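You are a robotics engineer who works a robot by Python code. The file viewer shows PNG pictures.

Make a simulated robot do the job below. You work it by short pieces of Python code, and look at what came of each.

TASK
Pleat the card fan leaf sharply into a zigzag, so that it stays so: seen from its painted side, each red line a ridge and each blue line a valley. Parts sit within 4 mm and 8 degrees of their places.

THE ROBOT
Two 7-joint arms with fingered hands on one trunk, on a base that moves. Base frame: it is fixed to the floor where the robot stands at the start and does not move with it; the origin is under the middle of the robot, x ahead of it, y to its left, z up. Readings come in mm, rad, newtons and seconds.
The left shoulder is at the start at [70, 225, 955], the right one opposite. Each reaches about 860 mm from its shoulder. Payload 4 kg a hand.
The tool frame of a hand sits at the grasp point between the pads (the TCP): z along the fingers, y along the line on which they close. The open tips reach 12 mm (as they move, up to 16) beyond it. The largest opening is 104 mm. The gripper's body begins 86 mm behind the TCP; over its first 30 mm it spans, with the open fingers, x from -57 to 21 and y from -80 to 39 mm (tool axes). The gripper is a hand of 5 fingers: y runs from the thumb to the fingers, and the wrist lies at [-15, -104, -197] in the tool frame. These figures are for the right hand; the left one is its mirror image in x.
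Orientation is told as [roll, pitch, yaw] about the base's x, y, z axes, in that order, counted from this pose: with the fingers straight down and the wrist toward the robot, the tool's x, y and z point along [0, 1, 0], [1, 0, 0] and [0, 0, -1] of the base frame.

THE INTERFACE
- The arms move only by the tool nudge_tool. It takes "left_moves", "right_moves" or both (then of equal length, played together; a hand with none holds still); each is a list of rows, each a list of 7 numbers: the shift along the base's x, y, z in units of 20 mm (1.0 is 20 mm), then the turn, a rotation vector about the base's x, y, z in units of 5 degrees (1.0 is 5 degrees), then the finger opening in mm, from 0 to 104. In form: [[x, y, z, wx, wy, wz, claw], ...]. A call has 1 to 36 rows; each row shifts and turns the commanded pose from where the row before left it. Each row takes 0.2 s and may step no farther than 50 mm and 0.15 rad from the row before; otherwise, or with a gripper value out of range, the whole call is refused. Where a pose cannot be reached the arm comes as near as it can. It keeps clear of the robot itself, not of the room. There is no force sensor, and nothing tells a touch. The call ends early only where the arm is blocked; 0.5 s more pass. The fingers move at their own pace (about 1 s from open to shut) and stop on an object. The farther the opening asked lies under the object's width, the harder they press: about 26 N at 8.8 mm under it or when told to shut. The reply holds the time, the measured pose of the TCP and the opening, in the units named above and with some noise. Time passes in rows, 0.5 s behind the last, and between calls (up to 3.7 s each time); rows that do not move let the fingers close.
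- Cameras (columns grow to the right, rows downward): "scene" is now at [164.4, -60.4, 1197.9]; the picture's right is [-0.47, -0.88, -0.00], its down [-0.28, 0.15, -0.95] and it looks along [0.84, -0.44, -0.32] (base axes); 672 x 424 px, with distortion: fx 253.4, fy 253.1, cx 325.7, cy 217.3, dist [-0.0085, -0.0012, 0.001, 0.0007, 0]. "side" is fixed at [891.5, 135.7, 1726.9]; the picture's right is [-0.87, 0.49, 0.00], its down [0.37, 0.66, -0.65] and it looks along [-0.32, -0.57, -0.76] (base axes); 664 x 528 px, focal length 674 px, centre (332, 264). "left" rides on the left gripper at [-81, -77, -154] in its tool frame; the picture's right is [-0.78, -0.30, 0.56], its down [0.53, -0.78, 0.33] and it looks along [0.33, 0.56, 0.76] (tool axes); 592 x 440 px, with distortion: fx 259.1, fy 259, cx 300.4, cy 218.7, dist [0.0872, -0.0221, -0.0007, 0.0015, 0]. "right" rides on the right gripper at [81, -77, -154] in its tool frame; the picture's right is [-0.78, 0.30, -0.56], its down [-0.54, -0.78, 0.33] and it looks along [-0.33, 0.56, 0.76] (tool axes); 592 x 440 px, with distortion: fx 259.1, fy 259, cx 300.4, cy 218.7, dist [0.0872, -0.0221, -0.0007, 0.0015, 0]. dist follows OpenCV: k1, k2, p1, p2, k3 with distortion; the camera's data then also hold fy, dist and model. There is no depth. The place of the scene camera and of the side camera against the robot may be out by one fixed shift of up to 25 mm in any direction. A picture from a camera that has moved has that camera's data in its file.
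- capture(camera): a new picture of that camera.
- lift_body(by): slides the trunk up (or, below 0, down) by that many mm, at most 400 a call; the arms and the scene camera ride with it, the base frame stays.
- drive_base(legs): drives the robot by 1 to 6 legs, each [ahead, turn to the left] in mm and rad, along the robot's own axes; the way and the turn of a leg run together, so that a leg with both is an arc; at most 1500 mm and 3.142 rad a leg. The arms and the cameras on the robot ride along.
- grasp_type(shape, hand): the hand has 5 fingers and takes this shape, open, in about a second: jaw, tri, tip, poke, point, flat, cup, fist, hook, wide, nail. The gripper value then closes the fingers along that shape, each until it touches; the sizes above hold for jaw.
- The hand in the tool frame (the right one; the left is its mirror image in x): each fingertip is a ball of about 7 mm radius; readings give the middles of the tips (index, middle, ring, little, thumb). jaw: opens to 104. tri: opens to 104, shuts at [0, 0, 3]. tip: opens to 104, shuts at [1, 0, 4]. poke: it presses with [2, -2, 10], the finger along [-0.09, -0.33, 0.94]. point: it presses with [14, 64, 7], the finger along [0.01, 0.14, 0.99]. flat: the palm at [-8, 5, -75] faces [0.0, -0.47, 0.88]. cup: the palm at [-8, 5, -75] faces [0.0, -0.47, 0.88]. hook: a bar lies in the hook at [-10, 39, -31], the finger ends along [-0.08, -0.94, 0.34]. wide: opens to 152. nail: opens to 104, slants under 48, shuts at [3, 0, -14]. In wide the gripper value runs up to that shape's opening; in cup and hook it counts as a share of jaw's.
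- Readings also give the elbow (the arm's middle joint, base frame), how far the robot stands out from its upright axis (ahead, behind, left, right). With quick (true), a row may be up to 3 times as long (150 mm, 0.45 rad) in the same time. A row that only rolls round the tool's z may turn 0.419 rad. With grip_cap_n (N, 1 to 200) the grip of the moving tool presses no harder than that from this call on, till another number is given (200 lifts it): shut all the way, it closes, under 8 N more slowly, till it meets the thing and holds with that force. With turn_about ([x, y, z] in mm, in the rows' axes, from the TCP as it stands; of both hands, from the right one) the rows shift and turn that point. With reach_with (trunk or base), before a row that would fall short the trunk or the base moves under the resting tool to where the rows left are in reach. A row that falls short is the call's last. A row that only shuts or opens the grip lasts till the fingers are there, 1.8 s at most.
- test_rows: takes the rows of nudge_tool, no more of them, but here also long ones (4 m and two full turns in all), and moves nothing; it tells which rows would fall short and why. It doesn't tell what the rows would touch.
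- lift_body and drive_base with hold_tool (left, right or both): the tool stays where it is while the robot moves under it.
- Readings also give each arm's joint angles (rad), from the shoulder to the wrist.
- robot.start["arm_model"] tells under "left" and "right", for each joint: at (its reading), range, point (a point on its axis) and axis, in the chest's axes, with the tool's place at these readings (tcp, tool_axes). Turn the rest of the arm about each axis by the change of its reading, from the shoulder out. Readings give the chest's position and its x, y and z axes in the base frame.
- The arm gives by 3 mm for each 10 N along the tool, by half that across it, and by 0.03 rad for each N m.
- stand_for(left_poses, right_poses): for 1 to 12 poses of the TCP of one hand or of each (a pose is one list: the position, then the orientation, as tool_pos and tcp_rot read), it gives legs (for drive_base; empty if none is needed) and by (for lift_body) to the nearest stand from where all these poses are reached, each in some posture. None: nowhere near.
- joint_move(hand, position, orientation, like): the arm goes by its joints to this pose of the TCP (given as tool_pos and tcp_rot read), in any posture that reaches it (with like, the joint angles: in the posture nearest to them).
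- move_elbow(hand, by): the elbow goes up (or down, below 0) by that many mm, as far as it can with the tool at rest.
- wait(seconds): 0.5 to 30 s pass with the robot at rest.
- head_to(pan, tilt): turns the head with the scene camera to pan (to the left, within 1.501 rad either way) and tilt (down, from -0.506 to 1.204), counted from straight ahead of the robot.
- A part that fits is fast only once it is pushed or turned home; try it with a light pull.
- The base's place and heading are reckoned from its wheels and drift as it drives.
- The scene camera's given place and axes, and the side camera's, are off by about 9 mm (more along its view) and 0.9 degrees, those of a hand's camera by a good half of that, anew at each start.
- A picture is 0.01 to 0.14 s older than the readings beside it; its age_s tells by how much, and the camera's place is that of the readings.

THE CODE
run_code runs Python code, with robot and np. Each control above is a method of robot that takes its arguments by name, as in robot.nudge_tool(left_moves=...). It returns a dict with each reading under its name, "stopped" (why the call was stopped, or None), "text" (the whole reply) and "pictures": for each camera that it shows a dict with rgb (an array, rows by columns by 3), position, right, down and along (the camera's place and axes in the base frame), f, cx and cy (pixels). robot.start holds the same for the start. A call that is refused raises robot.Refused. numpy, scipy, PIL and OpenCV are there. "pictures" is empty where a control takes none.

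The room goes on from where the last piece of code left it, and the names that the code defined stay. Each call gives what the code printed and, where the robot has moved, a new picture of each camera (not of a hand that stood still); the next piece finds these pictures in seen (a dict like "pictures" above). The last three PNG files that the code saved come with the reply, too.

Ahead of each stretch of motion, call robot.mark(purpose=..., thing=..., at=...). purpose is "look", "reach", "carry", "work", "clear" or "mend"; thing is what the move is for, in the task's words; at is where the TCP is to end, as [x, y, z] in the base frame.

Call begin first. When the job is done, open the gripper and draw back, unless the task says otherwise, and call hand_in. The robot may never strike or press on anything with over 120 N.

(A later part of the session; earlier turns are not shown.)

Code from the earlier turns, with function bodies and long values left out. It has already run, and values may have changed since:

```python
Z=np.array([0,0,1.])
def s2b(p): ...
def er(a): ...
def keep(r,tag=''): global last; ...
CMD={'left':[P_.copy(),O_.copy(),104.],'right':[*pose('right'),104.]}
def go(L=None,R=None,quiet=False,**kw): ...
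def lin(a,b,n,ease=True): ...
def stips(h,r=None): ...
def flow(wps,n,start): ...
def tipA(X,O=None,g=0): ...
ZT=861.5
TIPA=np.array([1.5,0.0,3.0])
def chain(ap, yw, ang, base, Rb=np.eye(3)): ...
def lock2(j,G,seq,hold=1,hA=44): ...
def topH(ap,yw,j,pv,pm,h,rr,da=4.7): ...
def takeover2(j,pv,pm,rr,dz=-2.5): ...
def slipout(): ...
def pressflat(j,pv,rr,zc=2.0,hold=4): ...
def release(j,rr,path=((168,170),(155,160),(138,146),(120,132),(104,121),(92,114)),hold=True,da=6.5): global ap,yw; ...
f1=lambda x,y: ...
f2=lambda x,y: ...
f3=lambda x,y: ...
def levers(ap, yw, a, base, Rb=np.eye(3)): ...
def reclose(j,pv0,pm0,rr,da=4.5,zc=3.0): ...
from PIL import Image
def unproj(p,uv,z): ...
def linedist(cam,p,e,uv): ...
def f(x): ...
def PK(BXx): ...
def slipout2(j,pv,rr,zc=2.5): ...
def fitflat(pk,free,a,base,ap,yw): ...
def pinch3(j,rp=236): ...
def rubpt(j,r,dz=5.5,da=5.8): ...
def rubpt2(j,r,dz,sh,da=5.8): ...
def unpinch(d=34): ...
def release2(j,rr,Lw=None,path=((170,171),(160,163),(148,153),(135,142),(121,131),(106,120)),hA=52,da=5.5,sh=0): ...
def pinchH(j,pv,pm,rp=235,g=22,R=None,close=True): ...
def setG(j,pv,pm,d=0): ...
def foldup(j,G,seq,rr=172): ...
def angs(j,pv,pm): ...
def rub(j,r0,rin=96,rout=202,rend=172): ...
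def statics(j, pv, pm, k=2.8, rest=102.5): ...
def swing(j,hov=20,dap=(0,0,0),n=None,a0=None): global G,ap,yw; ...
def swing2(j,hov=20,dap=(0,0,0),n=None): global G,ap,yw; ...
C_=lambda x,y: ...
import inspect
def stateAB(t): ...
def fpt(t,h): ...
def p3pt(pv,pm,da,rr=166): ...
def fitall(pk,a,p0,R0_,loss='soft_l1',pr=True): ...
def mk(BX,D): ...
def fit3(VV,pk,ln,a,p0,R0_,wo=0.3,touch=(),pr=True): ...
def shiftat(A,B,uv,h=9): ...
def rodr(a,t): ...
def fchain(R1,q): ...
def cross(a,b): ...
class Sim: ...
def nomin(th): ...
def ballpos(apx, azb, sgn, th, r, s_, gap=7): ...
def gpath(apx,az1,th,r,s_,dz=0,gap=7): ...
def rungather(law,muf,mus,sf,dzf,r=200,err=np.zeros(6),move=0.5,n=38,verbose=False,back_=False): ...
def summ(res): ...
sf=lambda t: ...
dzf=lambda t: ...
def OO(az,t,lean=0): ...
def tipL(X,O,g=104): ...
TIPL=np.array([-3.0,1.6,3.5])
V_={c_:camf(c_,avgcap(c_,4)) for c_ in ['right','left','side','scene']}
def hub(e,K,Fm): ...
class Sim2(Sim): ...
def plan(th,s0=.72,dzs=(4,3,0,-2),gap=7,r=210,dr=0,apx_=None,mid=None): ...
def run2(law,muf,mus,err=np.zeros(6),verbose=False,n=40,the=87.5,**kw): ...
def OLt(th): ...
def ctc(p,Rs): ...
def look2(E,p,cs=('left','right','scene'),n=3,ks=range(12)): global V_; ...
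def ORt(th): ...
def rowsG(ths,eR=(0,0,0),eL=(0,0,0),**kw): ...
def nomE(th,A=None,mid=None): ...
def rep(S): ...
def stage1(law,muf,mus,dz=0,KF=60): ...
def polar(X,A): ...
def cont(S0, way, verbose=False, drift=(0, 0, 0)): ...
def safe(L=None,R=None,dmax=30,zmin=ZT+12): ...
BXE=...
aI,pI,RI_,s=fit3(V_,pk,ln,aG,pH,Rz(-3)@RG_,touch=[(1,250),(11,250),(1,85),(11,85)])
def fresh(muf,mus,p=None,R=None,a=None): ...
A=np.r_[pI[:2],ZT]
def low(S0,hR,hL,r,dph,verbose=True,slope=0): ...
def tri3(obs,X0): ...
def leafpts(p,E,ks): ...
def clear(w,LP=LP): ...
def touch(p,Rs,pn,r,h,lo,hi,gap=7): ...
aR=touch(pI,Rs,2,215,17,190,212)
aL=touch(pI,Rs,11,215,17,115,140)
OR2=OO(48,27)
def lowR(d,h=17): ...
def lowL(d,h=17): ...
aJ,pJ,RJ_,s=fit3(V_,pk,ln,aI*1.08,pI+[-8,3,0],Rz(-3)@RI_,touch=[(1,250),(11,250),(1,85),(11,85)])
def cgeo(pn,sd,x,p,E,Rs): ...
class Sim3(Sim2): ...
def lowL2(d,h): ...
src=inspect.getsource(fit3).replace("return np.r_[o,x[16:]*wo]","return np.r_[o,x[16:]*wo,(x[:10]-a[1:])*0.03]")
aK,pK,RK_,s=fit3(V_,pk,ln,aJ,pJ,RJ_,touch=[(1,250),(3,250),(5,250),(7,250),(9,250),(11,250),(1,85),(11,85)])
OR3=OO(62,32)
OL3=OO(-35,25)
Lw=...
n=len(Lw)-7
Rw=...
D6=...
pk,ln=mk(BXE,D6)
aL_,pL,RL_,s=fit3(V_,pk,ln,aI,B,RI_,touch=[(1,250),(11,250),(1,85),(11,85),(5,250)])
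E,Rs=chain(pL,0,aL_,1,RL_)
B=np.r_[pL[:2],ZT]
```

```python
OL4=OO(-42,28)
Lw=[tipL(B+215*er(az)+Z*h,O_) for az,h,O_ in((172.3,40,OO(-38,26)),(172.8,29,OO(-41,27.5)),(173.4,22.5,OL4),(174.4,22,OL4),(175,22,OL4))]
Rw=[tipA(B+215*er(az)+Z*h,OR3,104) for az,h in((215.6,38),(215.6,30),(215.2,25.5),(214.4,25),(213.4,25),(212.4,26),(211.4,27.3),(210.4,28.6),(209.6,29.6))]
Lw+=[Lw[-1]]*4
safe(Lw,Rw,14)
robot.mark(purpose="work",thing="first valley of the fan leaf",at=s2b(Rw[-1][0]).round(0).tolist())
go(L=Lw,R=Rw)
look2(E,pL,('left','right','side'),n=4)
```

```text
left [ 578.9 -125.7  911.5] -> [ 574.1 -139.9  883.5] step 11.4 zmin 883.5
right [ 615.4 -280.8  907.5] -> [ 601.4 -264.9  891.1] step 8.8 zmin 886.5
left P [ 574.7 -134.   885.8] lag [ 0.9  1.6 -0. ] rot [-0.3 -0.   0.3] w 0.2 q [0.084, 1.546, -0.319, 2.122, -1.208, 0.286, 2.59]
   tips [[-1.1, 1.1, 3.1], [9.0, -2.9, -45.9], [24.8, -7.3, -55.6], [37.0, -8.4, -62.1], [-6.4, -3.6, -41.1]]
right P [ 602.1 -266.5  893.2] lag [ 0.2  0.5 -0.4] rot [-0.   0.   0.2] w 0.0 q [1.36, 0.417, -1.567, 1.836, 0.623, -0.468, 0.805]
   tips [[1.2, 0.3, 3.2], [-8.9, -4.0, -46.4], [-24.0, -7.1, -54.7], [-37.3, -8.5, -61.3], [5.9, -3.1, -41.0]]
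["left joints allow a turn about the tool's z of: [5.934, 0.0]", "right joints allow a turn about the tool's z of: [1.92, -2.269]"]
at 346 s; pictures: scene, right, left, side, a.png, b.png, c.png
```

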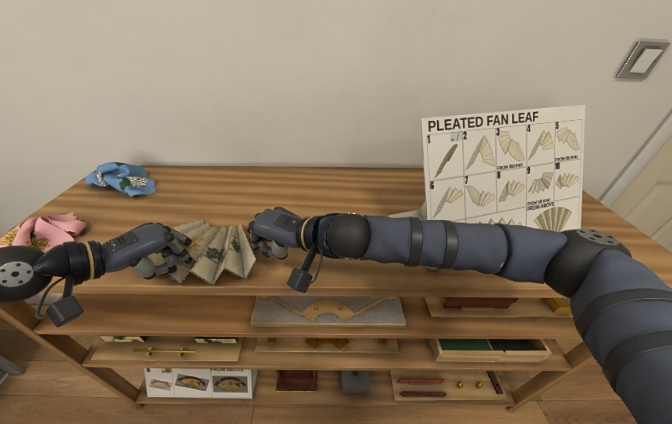

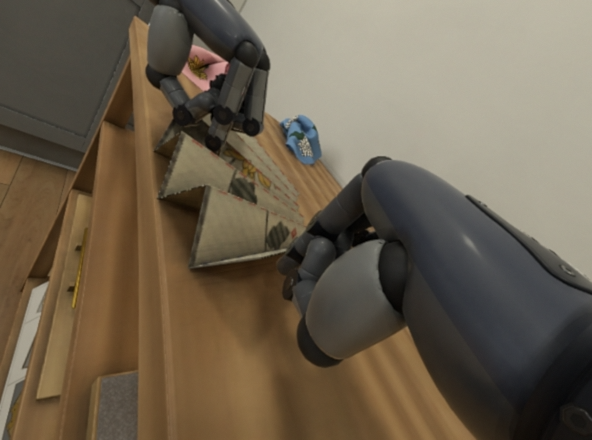

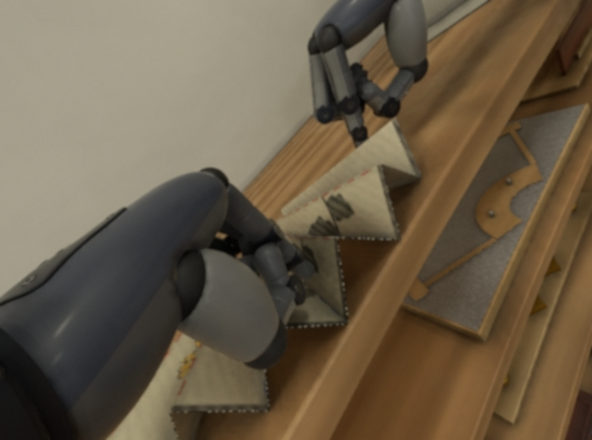

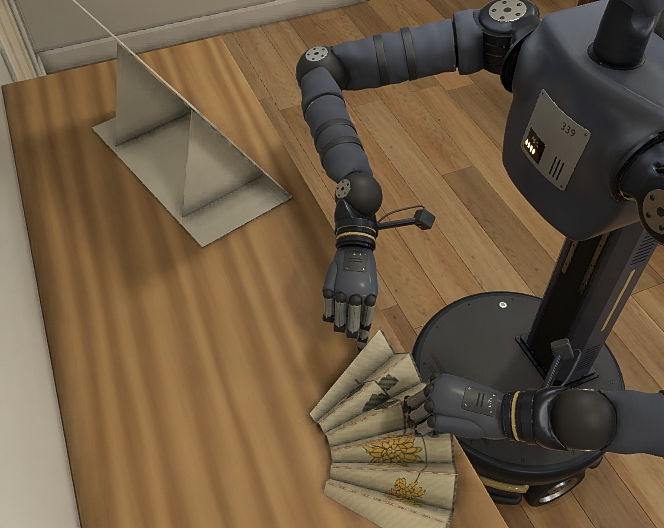

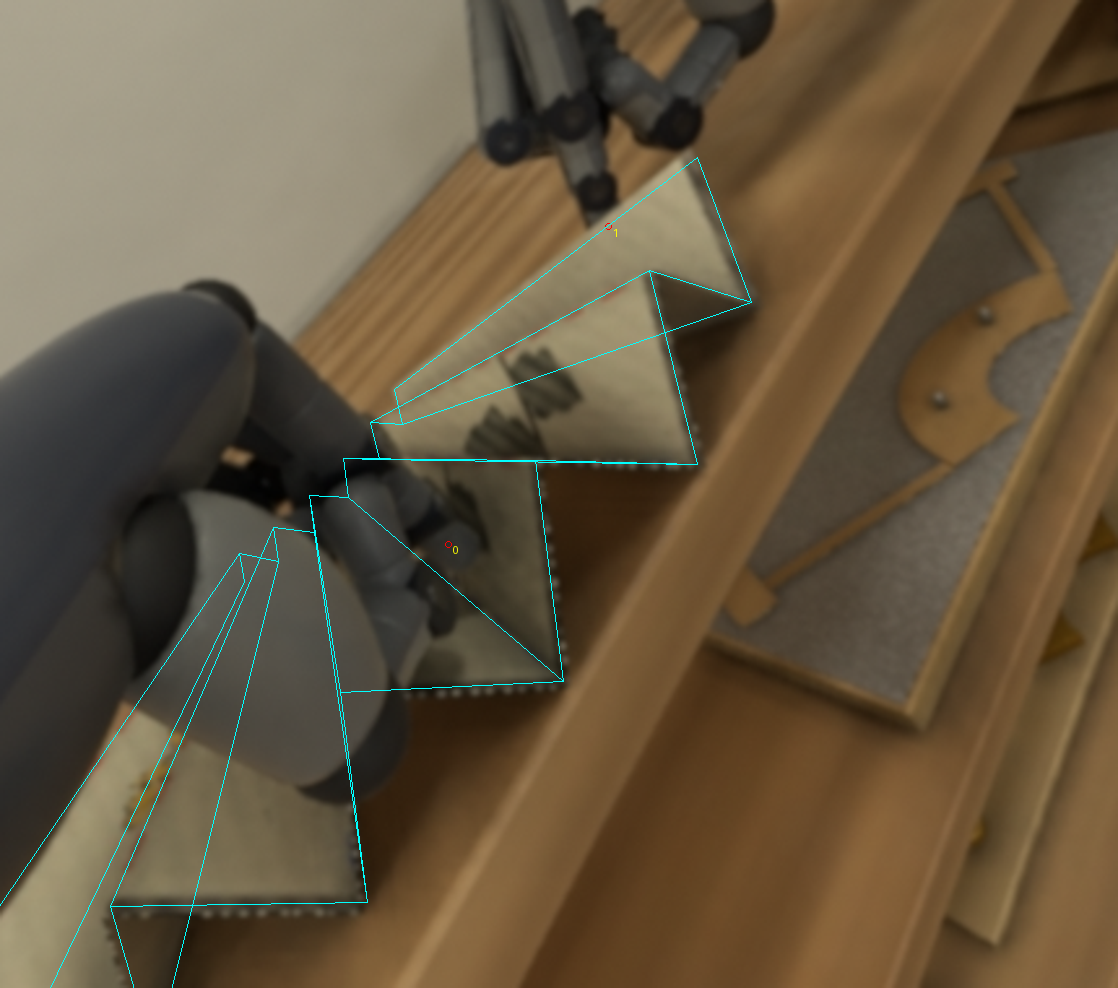

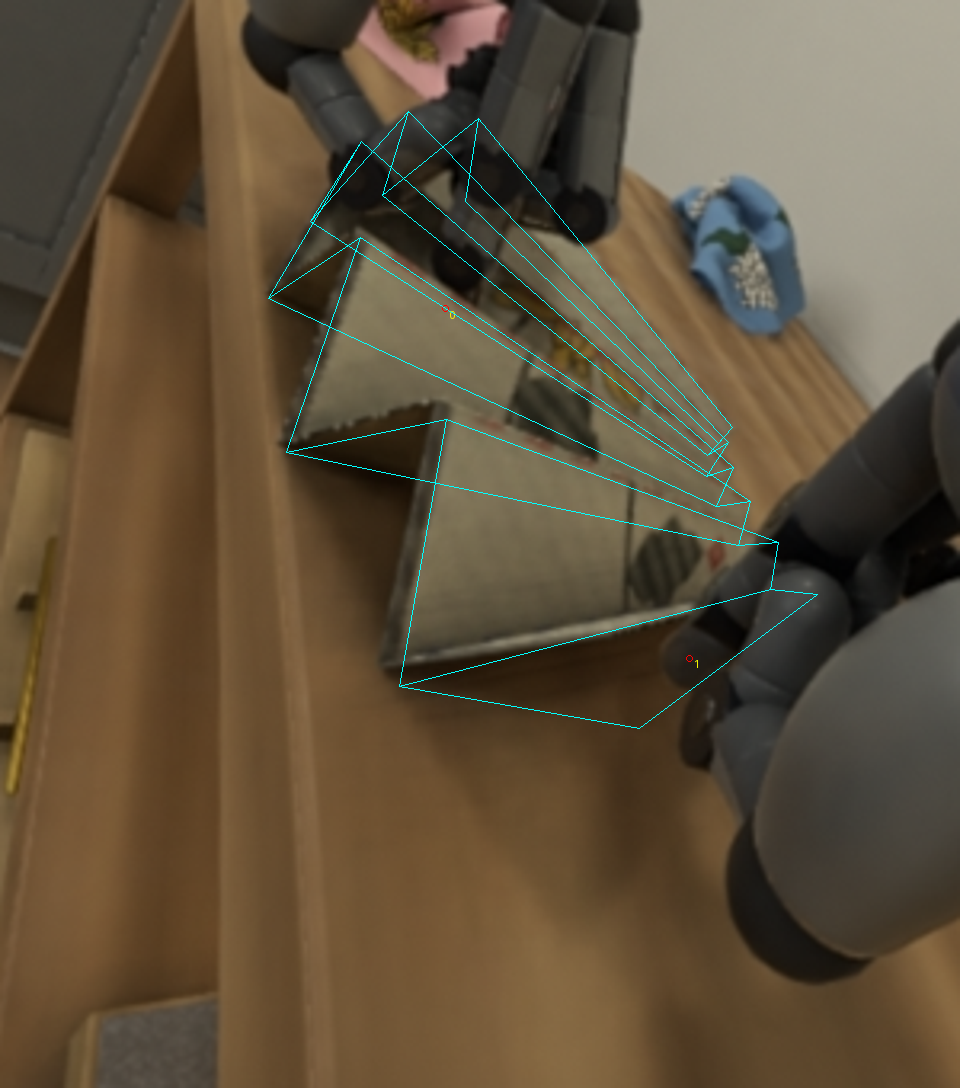

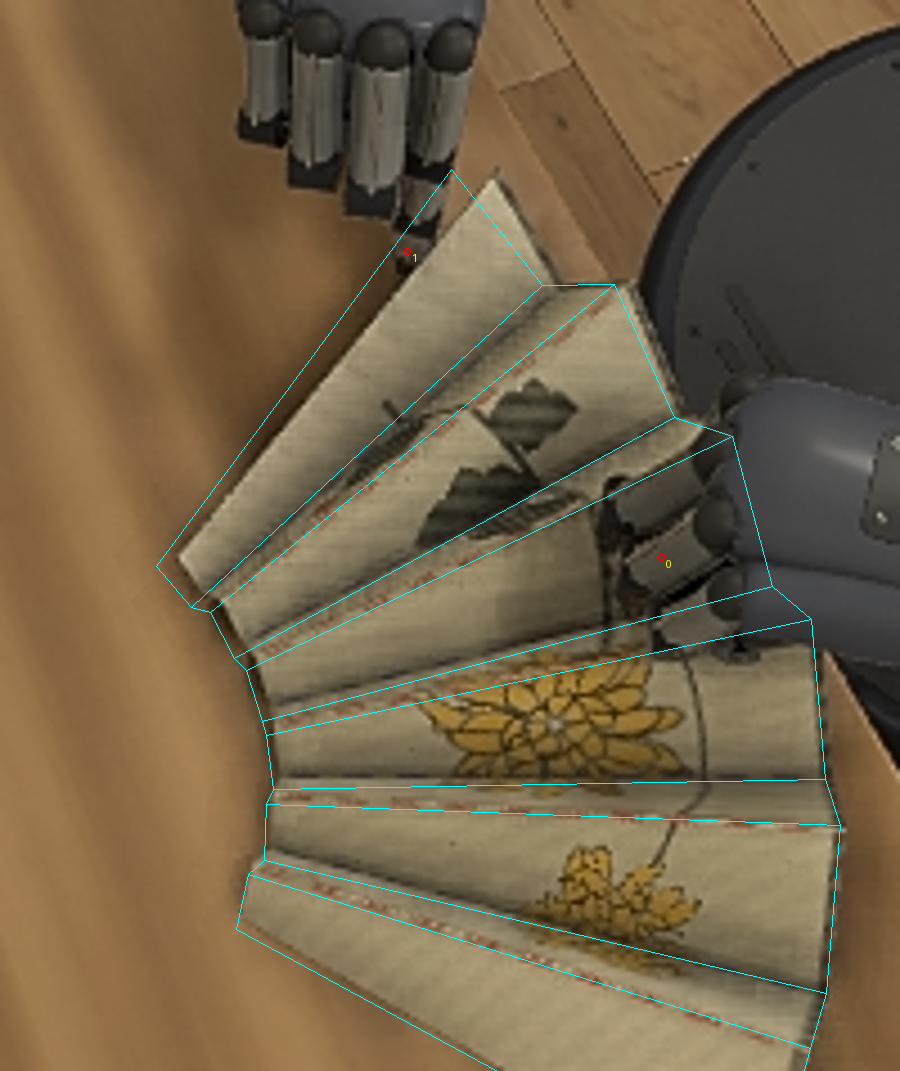

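```python
D7={'left':[(0,250,(684,150)),(1,250,(755,296)),(2,250,(652,268)),(3,250,(703,466)),(4,250,(540,460)),(5,250,(570,692)),(7,250,(368,912)),(8,250,(108,914)),(0,85,(389,393))],
'right':[(1,250,(380,667)),(2,250,(437,402)),(3,250,(277,444)),(4,250,(352,227)),(5,250,(266,296))],
'side':[(0,85,(176,559)),(0,250,(499,172)),(1,250,(560,283)),(2,250,(632,279)),(8,250,(847,828)),(11,85,(243,921)),(10,85,(253,868)),(9,250,(832,992)),(7,250,(833,777))]}
pk,ln=mk(BXE,D7)
aM,pM,RM_,s=fit3(V_,pk,ln,aL_,pL,RL_,touch=[(1,250),(11,250),(1,85),(11,85),(5,250)]);print(s.fun.round(1))
E,Rs=chain(pM,0,aM,1,RM_);print(np.c_[(pM+250*E).round(1),np.degrees(np.arctan2(E[:,1],E[:,0])).round(1)%360])
```

```text
ang [ 113.5 -106.6  105.3 -102.8  104.5 -103.1  105.  -102.8  103.2 -101. ] 
 sd [1.1 0.6 0.7 0.7 0.9 0.9 0.8 1.6 2.6 3.5] apex [ 785.8 -160.8  860.9] rms 0.67 {'left': array([0.6, 1.6]), 'right': array([0.4, 0.7]), 'side': array([0.7, 0.1])}
[-0.  -0.4  1.5  3.7 -0.2  0.2  0.4 -0.1 -0.6  1.  -0.2 -2.1 -0.1 -0.1
  0.   0.2 -0.1 -0.7  0.4  0.5  0.1 -0.8 -0.1  0.2  0.2  0.3 -1.3 -0.5
  0.3  0.6 -0.1 -0.4  0.2  0.1 -0.7  0.3  0.1 -0.9 -0.3  0.1  0.4 -0.3
 -0.1  0.2  0.   0.2 -0.2 -0.2 -0.2 -0.2 -0.5  0.2  0.5  0.1  0.2  0.2
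  0.   0.6 -0.1  0.1 -0.   0.   0.  -0.   0.  -0.   0. ]
[[ 566.6 -272.4  905.7  207. ]
 [ 552.2 -249.8  860.8  200.9]
 [ 546.3 -219.2  902.7  193.7]
 [ 537.5 -189.5  860.7  186.6]
 [ 539.1 -156.6  901.3  179. ]
 [ 538.4 -124.6  859.9  171.7]
 [ 548.3  -93.6  900.8  164.2]
 [ 556.   -62.4  859.5  156.8]
 [ 573.3  -35.4  900.8  149.5]
 [ 589.    -6.6  860.2  141.9]
 [ 613.1   15.4  901.   134.4]
 [ 636.4   39.6  861.   126.7]]
at 346 s; pictures: none, as the robot has not moved
```

```python
B=np.r_[pM[:2],ZT]
Rw=[tipA(np.r_[pL[:2],ZT]+215*er(az)+Z*h,OR3,104) for az,h in((210.3,29.2),(211.3,28.6),(212.6,28),(214.2,28.5),(216.5,33))]
Rw+=flow([tipA([600,-312,925],OR3,104),tipA([530,-375,985],OO(58,42),104)],10,Rw[-1])
c=CMD['left'];xcn=B+250*er(175.4);xcn[2]=ZT+17.5;dP=er(-4)
Lw=[c]*4+[tipL(B+r_*er(az)+Z*h,OL4) for r_,az,h in((214,173.6,23.5),(226,172.8,25),(246,172.6,24.5),(265,173,21.5),(272,174.6,18.5),(268,175.5,17.5))]
Lw+=lin(Lw[-1],tipL(xcn+dP*46,OO(-48,30)),9)
n=len(Lw);Rw+=[Rw[-1]]*(n-len(Rw));print(n,len(Rw))
safe(Lw,Rw,30)
robot.mark(purpose="carry",thing="pleated fan leaf, in from the shelf edge",at=s2b(Lw[-1][0]).round(0).tolist())
go(L=Lw,R=Rw)
BXE.update(left=((100,80,520,440),2.6),right=((100,80,330,280),4.5),side=((230,290,450,528),4.5))
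look2(None,None,('left','right','side'),n=4)
```

```text
19 19
left [ 574.1 -139.9  883.5] -> [ 582.5 -144.   879. ] step 20.0 zmin 879.0
right [ 601.4 -264.9  891.1] -> [ 530. -375.  985.] step 19.7 zmin 889.5
left P [ 582.3 -137.8  880.4] lag [-0.3  1.9 -0.8] rot [-0.3 -0.1  0.1] w 0.2 q [0.279, 1.459, -0.483, 2.028, -0.937, 0.4, 2.238]
   tips [[-1.1, 1.1, 3.1], [9.0, -2.9, -45.9], [24.8, -7.3, -55.6], [37.0, -8.4, -62.1], [-6.4, -3.6, -41.1]]
right P [ 529.9 -376.6  986.8] lag [-0.3  0.9 -0.4] rot [-0.   0.3 -0.2] w 0.0 q [1.318, 0.852, -1.368, 2.346, 0.497, -0.548, 0.983]
   tips [[1.2, 0.3, 3.2], [-8.9, -4.0, -46.4], [-24.0, -7.1, -54.7], [-37.3, -8.5, -61.3], [5.9, -3.1, -41.0]]
["left joints allow a turn about the tool's z of: [5.76, -0.175]", "right joints allow a turn about the tool's z of: [1.396, -4.189]"]
at 350 s; pictures: scene, right, left, side, a.png, b.png, c.png
```

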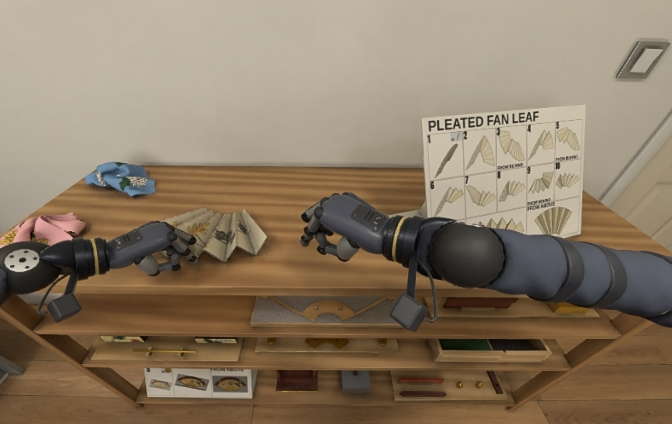

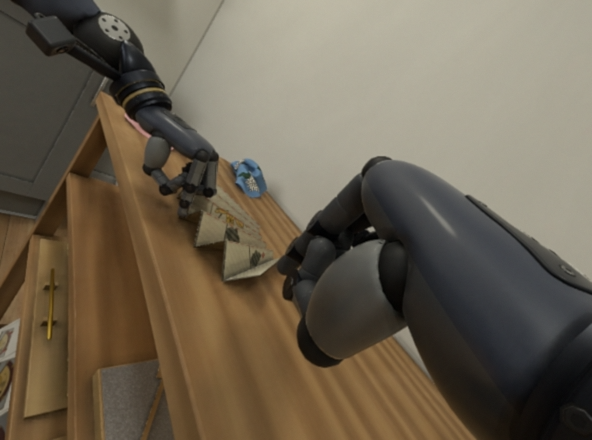

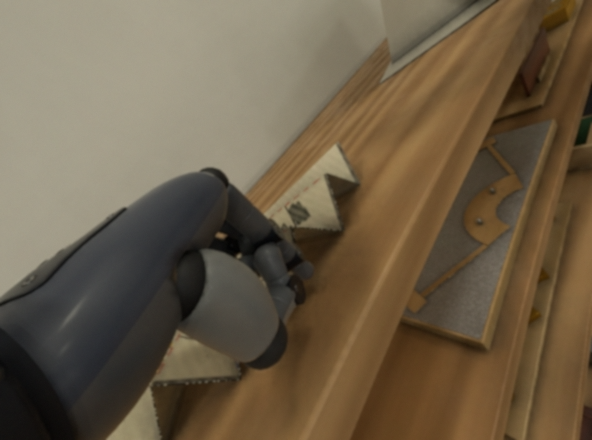

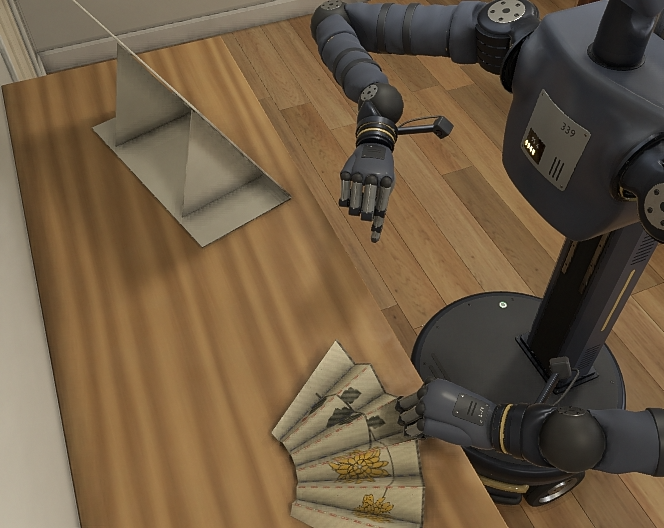

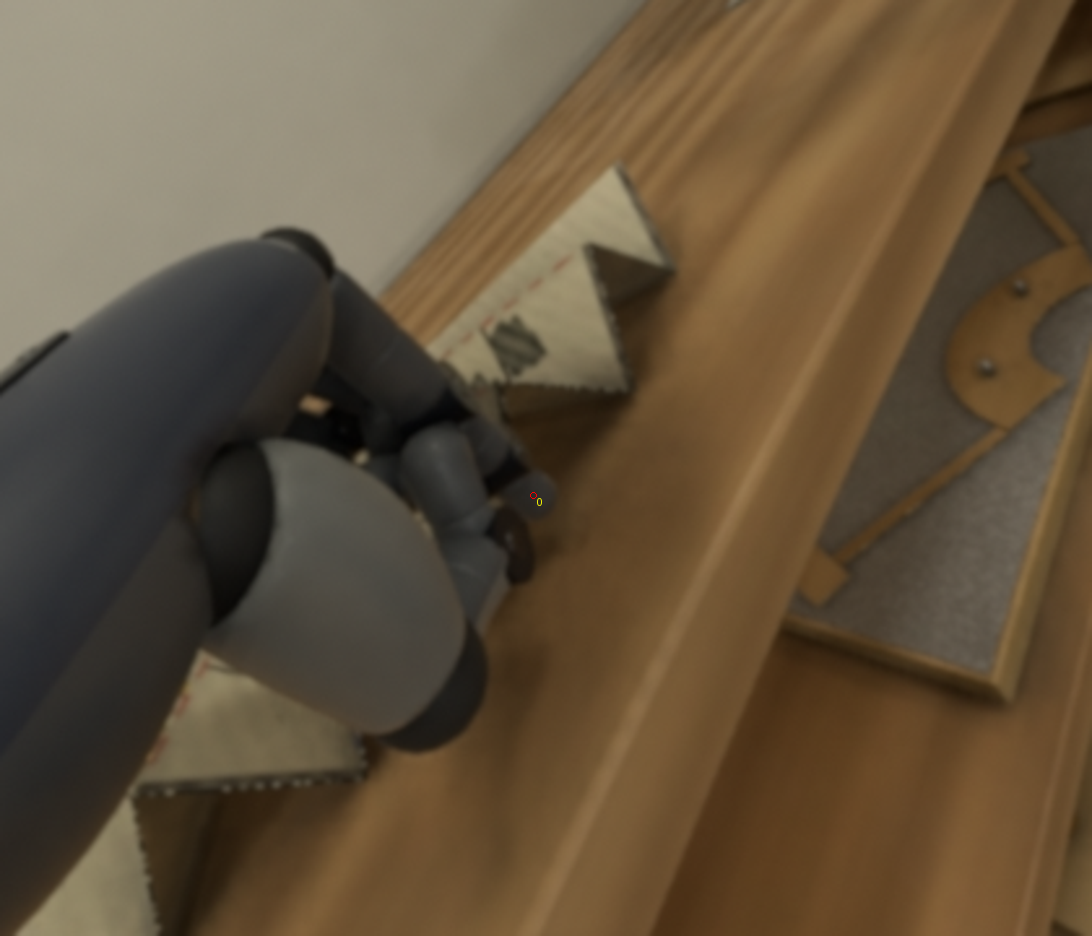

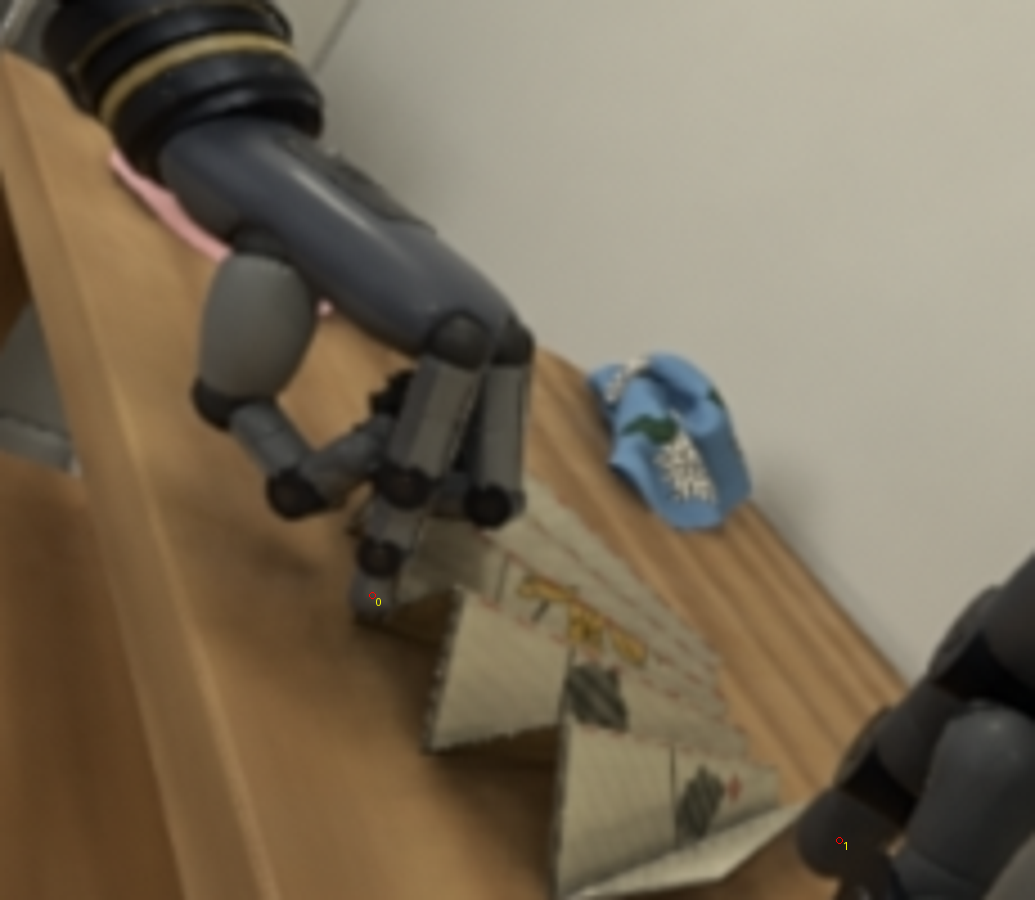

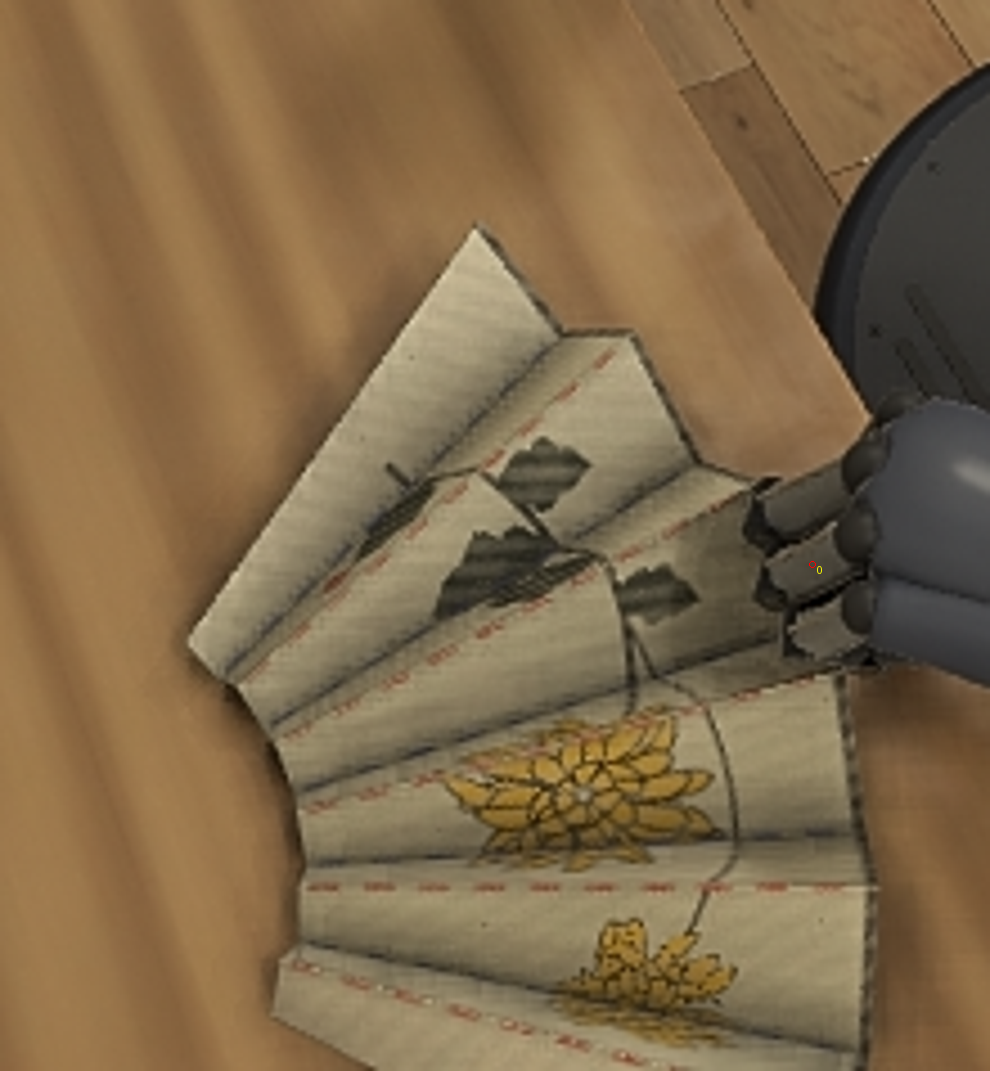

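```python
c=CMD['left'];x0=c[0]+c[1]@TIPL
Lw=flow([tipL(x0-dP*24+Z*4,c[1]),tipL([520,-110,925],OO(-48,33)),tipL([485,-50,975],OO(-48,38))],9,c)
safe(Lw,None,32)
robot.mark(purpose="clear",thing="pleated fan leaf",at=s2b(Lw[-1][0]).round(0).tolist())
go(L=Lw)
BXE.update(left=((60,130,420,440),3),right=((150,140,300,300),6.5),scene=((130,195,280,280),9))
look2(None,None,('left','right','scene'),n=8)
```

```text
left [ 582.5 -144.   879. ] -> [485. -50. 975.] step 22.5 zmin 879.0
left P [486.7 -43.9 977.2] lag [1.7 1.6 0.4] rot [ 0.1 -0.3 -0. ] w 0.2 q [0.773, 2.046, -1.117, 2.079, 0.236, 0.719, 1.248]
   tips [[-1.1, 1.1, 3.1], [9.0, -2.9, -45.9], [24.8, -7.3, -55.6], [37.0, -8.4, -62.1], [-6.4, -3.6, -41.1]]
["left joints allow a turn about the tool's z of: [4.363, -1.396]"]
at 352 s; pictures: scene, left, side, a.png, b.png, c.png
```

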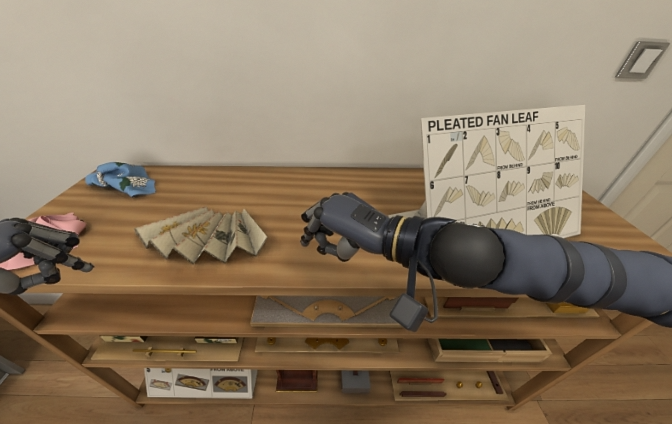

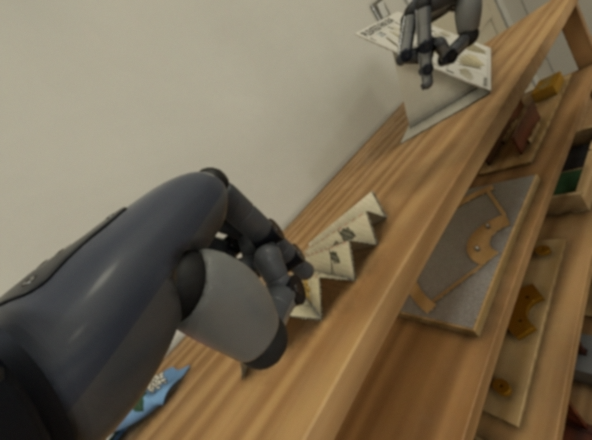

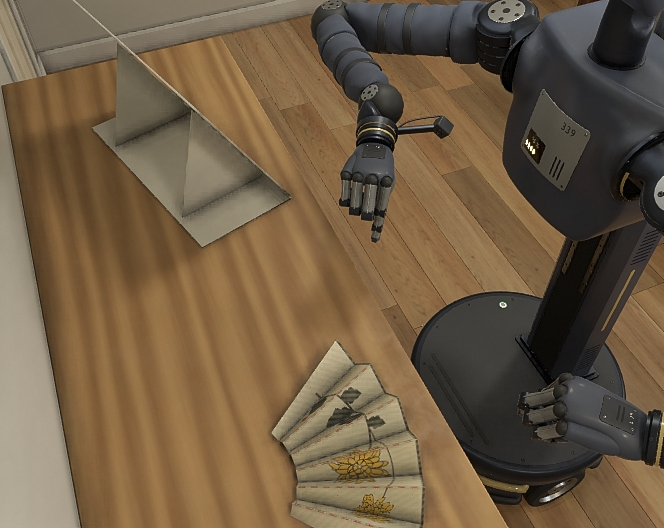

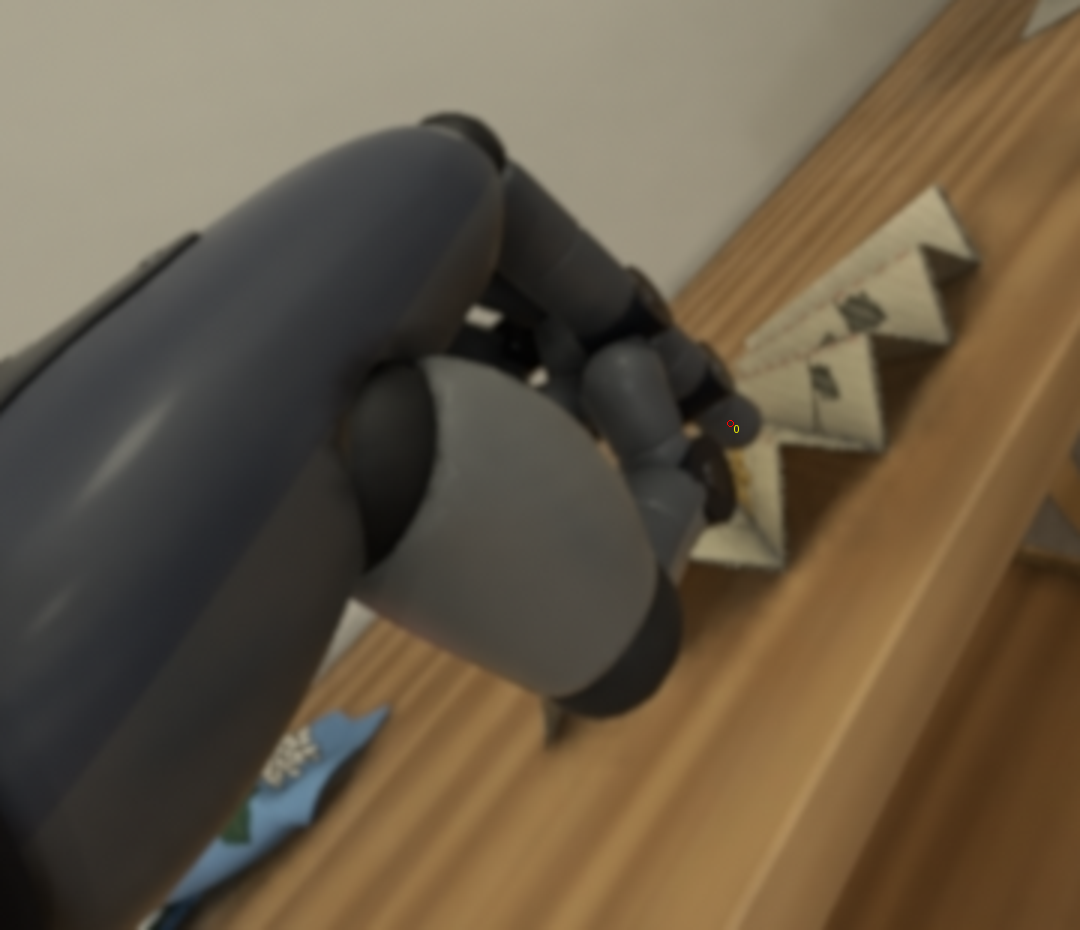

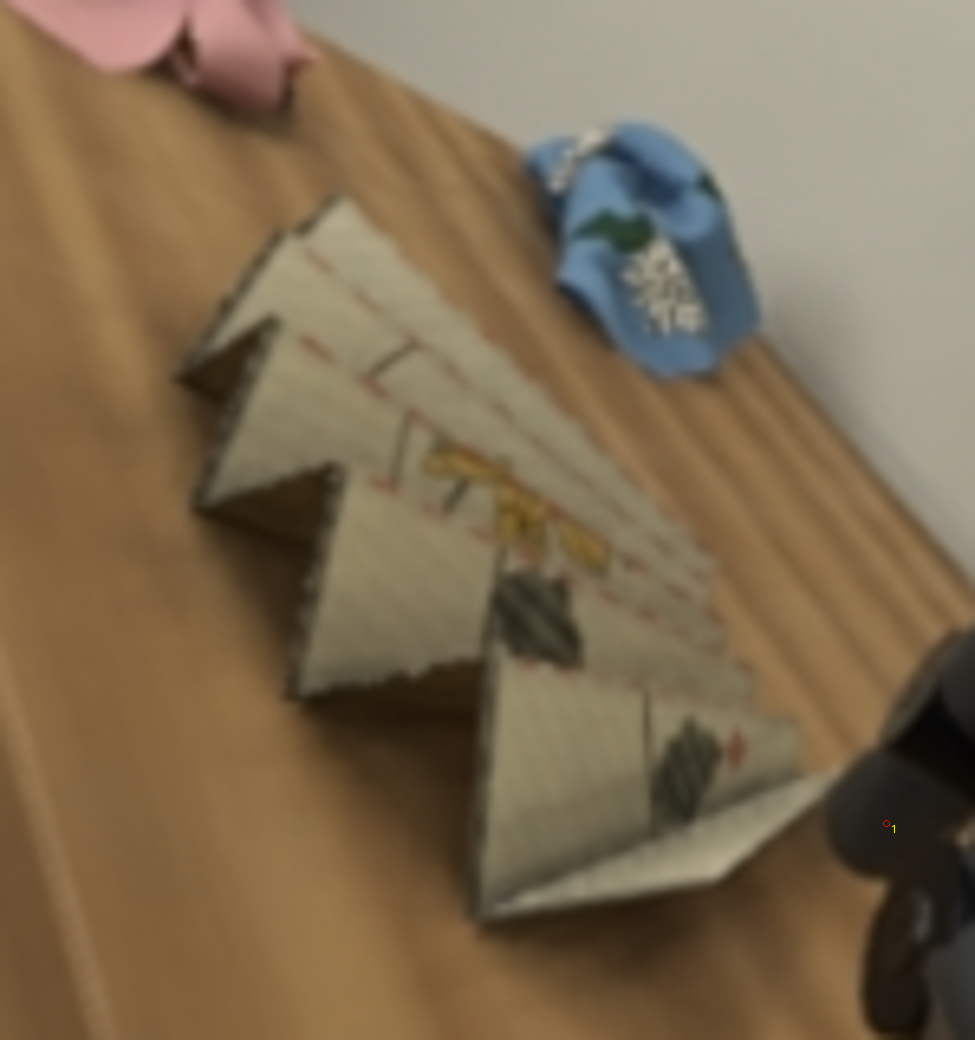

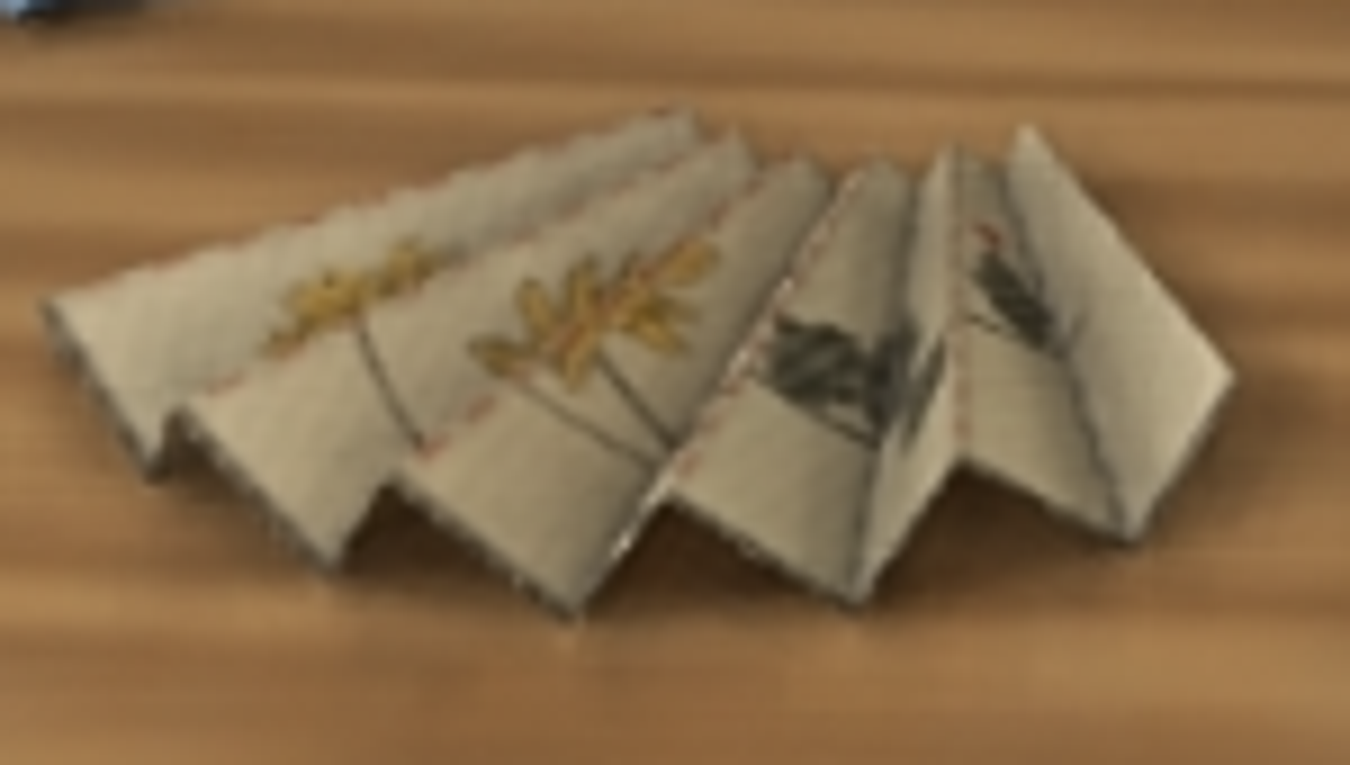

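```python
D8={'left':[(0,250,(937,183)),(1,250,(979,262)),(2,250,(923,245)),(3,250,(952,345)),(4,250,(871,334)),(5,250,(885,452)),(6,250,(781,443)),(7,250,(785,570)),(11,250,(549,752)),(0,85,(746,343))],
'right':[(0,250,(720,880)),(1,250,(475,925)),(2,250,(486,660)),(3,250,(287,700)),(4,250,(335,462)),(5,250,(193,512)),(6,250,(272,314)),(7,250,(175,378)),(8,250,(280,229)),(10,250,(342,193)),(2,85,(797,720)),(4,85,(750,667))],
'scene':[(0,250,(1238,378)),(1,250,(1134,550)),(2,250,(960,464)),(3,250,(858,612)),(4,250,(665,495)),(5,250,(570,622)),(6,250,(388,478)),(7,250,(332,578)),(8,250,(178,410)),(9,250,(148,482)),(10,250,(38,303)),(0,85,(1027,120)),(2,85,(950,143)),(4,85,(875,157)),(6,85,(802,155)),(8,85,(733,130)),(10,85,(685,105))],
'side':[(0,85,(186,646)),(0,250,(481,222)),(1,250,(566,331)),(2,250,(637,332)),(3,250,(700,459)),(7,250,(865,833)),(8,250,(878,887)),(9,250,(867,1056)),(11,85,(271,1013)),(10,85,(280,961)),(8,85,(300,888)),(11,0,(375,1068))]}
pk,ln=mk(BXE,D8)
aN,pN,RN_,s=fit3(V_,pk,ln,aL_,pM+[50,0,0],RL_,touch=[(1,250),(11,250),(1,85),(11,85),(5,250)])
E,Rs=chain(pN,0,aN,1,RN_);print((pN+250*E).round(0).tolist())
S0_=robot.start['pictures']['side']['rgb'];S1_=V_['side']['rgb']
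print('card shift px',[shiftat(S0_,S1_,uv).round(1).tolist() for uv in((203,245),(93,128),(118,40))])
robot.mark(purpose="clear",thing="pleated fan leaf",at=s2b(CMD['left'][0]).round(0).tolist())
keep(robot.grasp_type(shape='jaw',hand='left'));keep(robot.grasp_type(shape='jaw',hand='right'))
print(last['left_grip_width'],last['right_grip_width'],stips('left').round(0).tolist(),stips('right').round(0).tolist())
Image.fromarray(np.hstack([S0_,robot.capture(camera='side')['pictures']['side']['rgb']]).astype(np.uint8)).save('a.png')
```

```text
ang [ 102.8 -101.9  103.4 -100.9  102.6 -101.9  103.  -101.5  102.8 -104.5] 
 sd [0.8 0.8 0.9 0.9 0.9 0.9 1.  1.1 1.6 1.4] apex [ 842.3 -150.3  860.8] rms 0.43 {'left': array([0.5, 0.9]), 'right': array([-2.1, -0.4]), 'scene': array([-0.4,  1.3]), 'side': array([ 2.8, -0. ])}
[[636.0, -285.0, 902.0], [617.0, -258.0, 861.0], [608.0, -226.0, 901.0], [596.0, -196.0, 861.0], [596.0, -163.0, 901.0], [593.0, -130.0, 861.0], [601.0, -98.0, 902.0], [607.0, -66.0, 861.0], [623.0, -37.0, 902.0], [637.0, -7.0, 861.0], [660.0, 16.0, 902.0], [680.0, 40.0, 860.0]]
card shift px [[0.0, -0.10000000149011612], [-0.0, 0.0], [0.0, -0.0]]
98.6 97.5 [[512.0, -83.0, 1011.0], [525.0, -73.0, 1010.0], [536.0, -62.0, 1014.0], [538.0, -40.0, 1027.0], [453.0, -10.0, 938.0]] [[549.0, -335.0, 1023.0], [561.0, -347.0, 1017.0], [576.0, -357.0, 1022.0], [581.0, -379.0, 1028.0], [507.0, -411.0, 947.0]]
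at 354 s; pictures: scene, right, left, side, a.png
```

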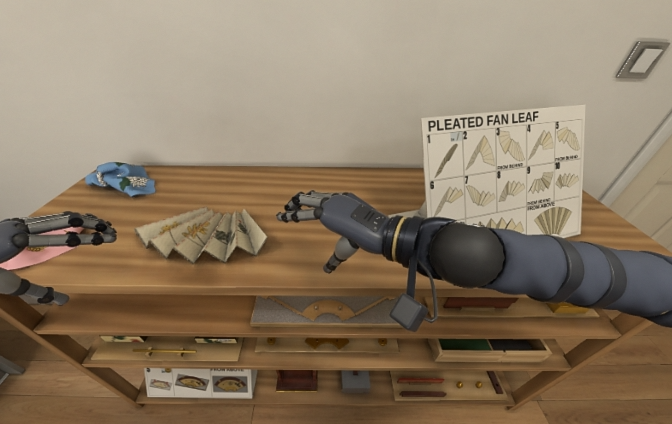

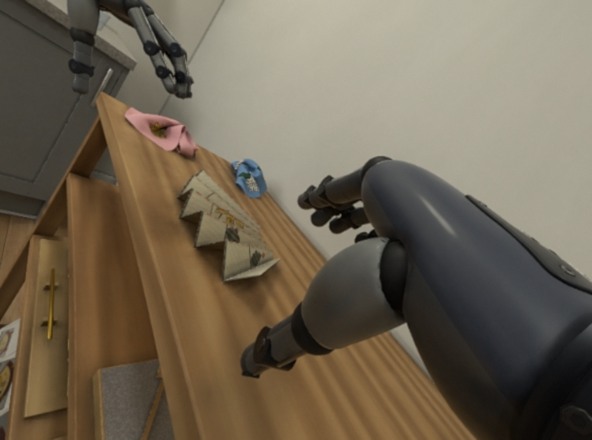

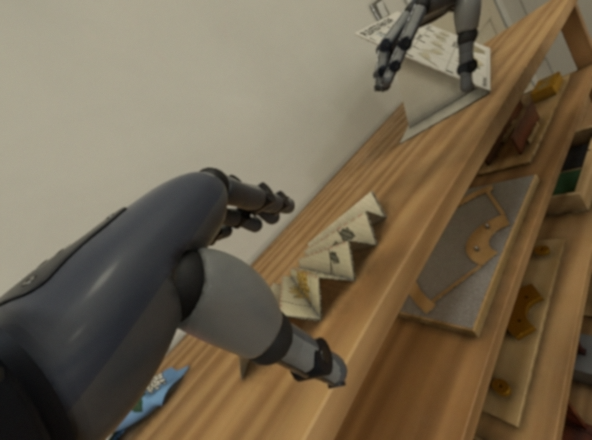

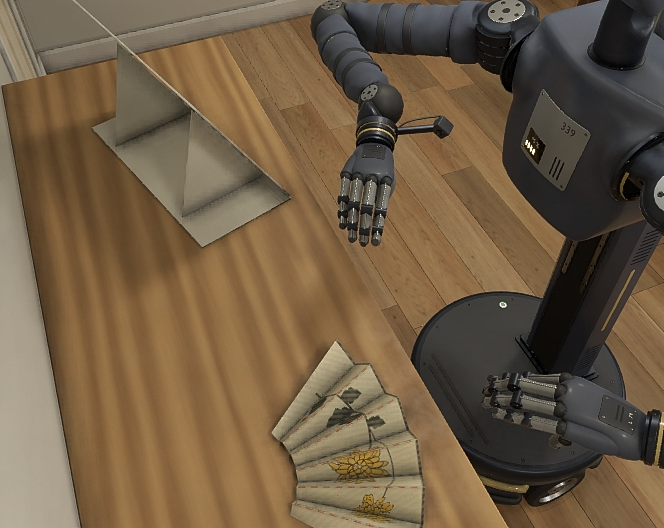

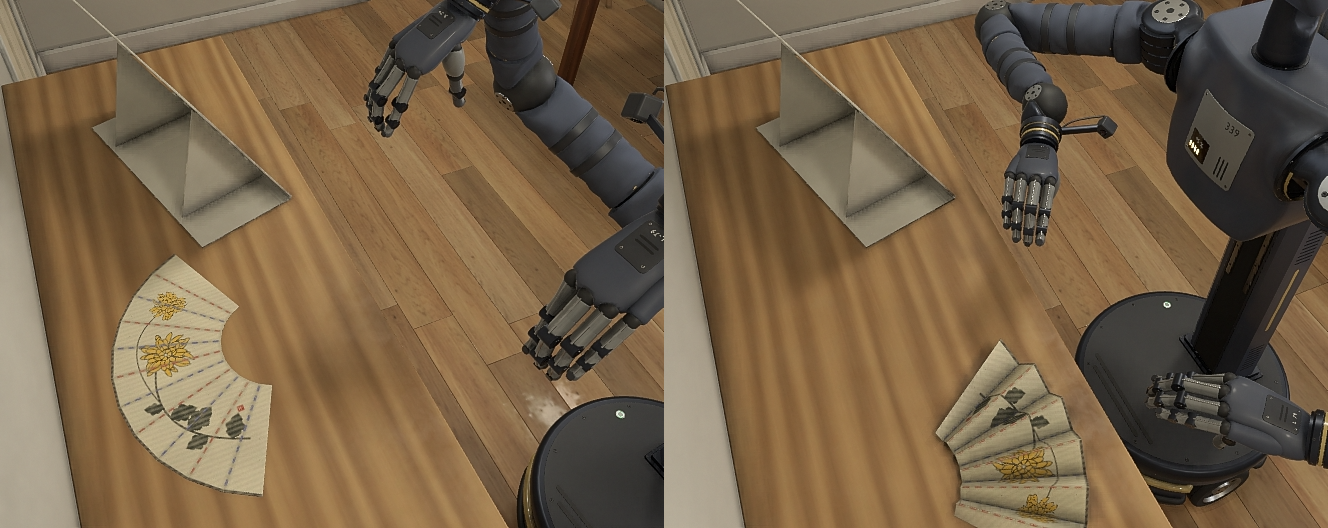

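Request:
hand_in()

```text
Handed in.
```

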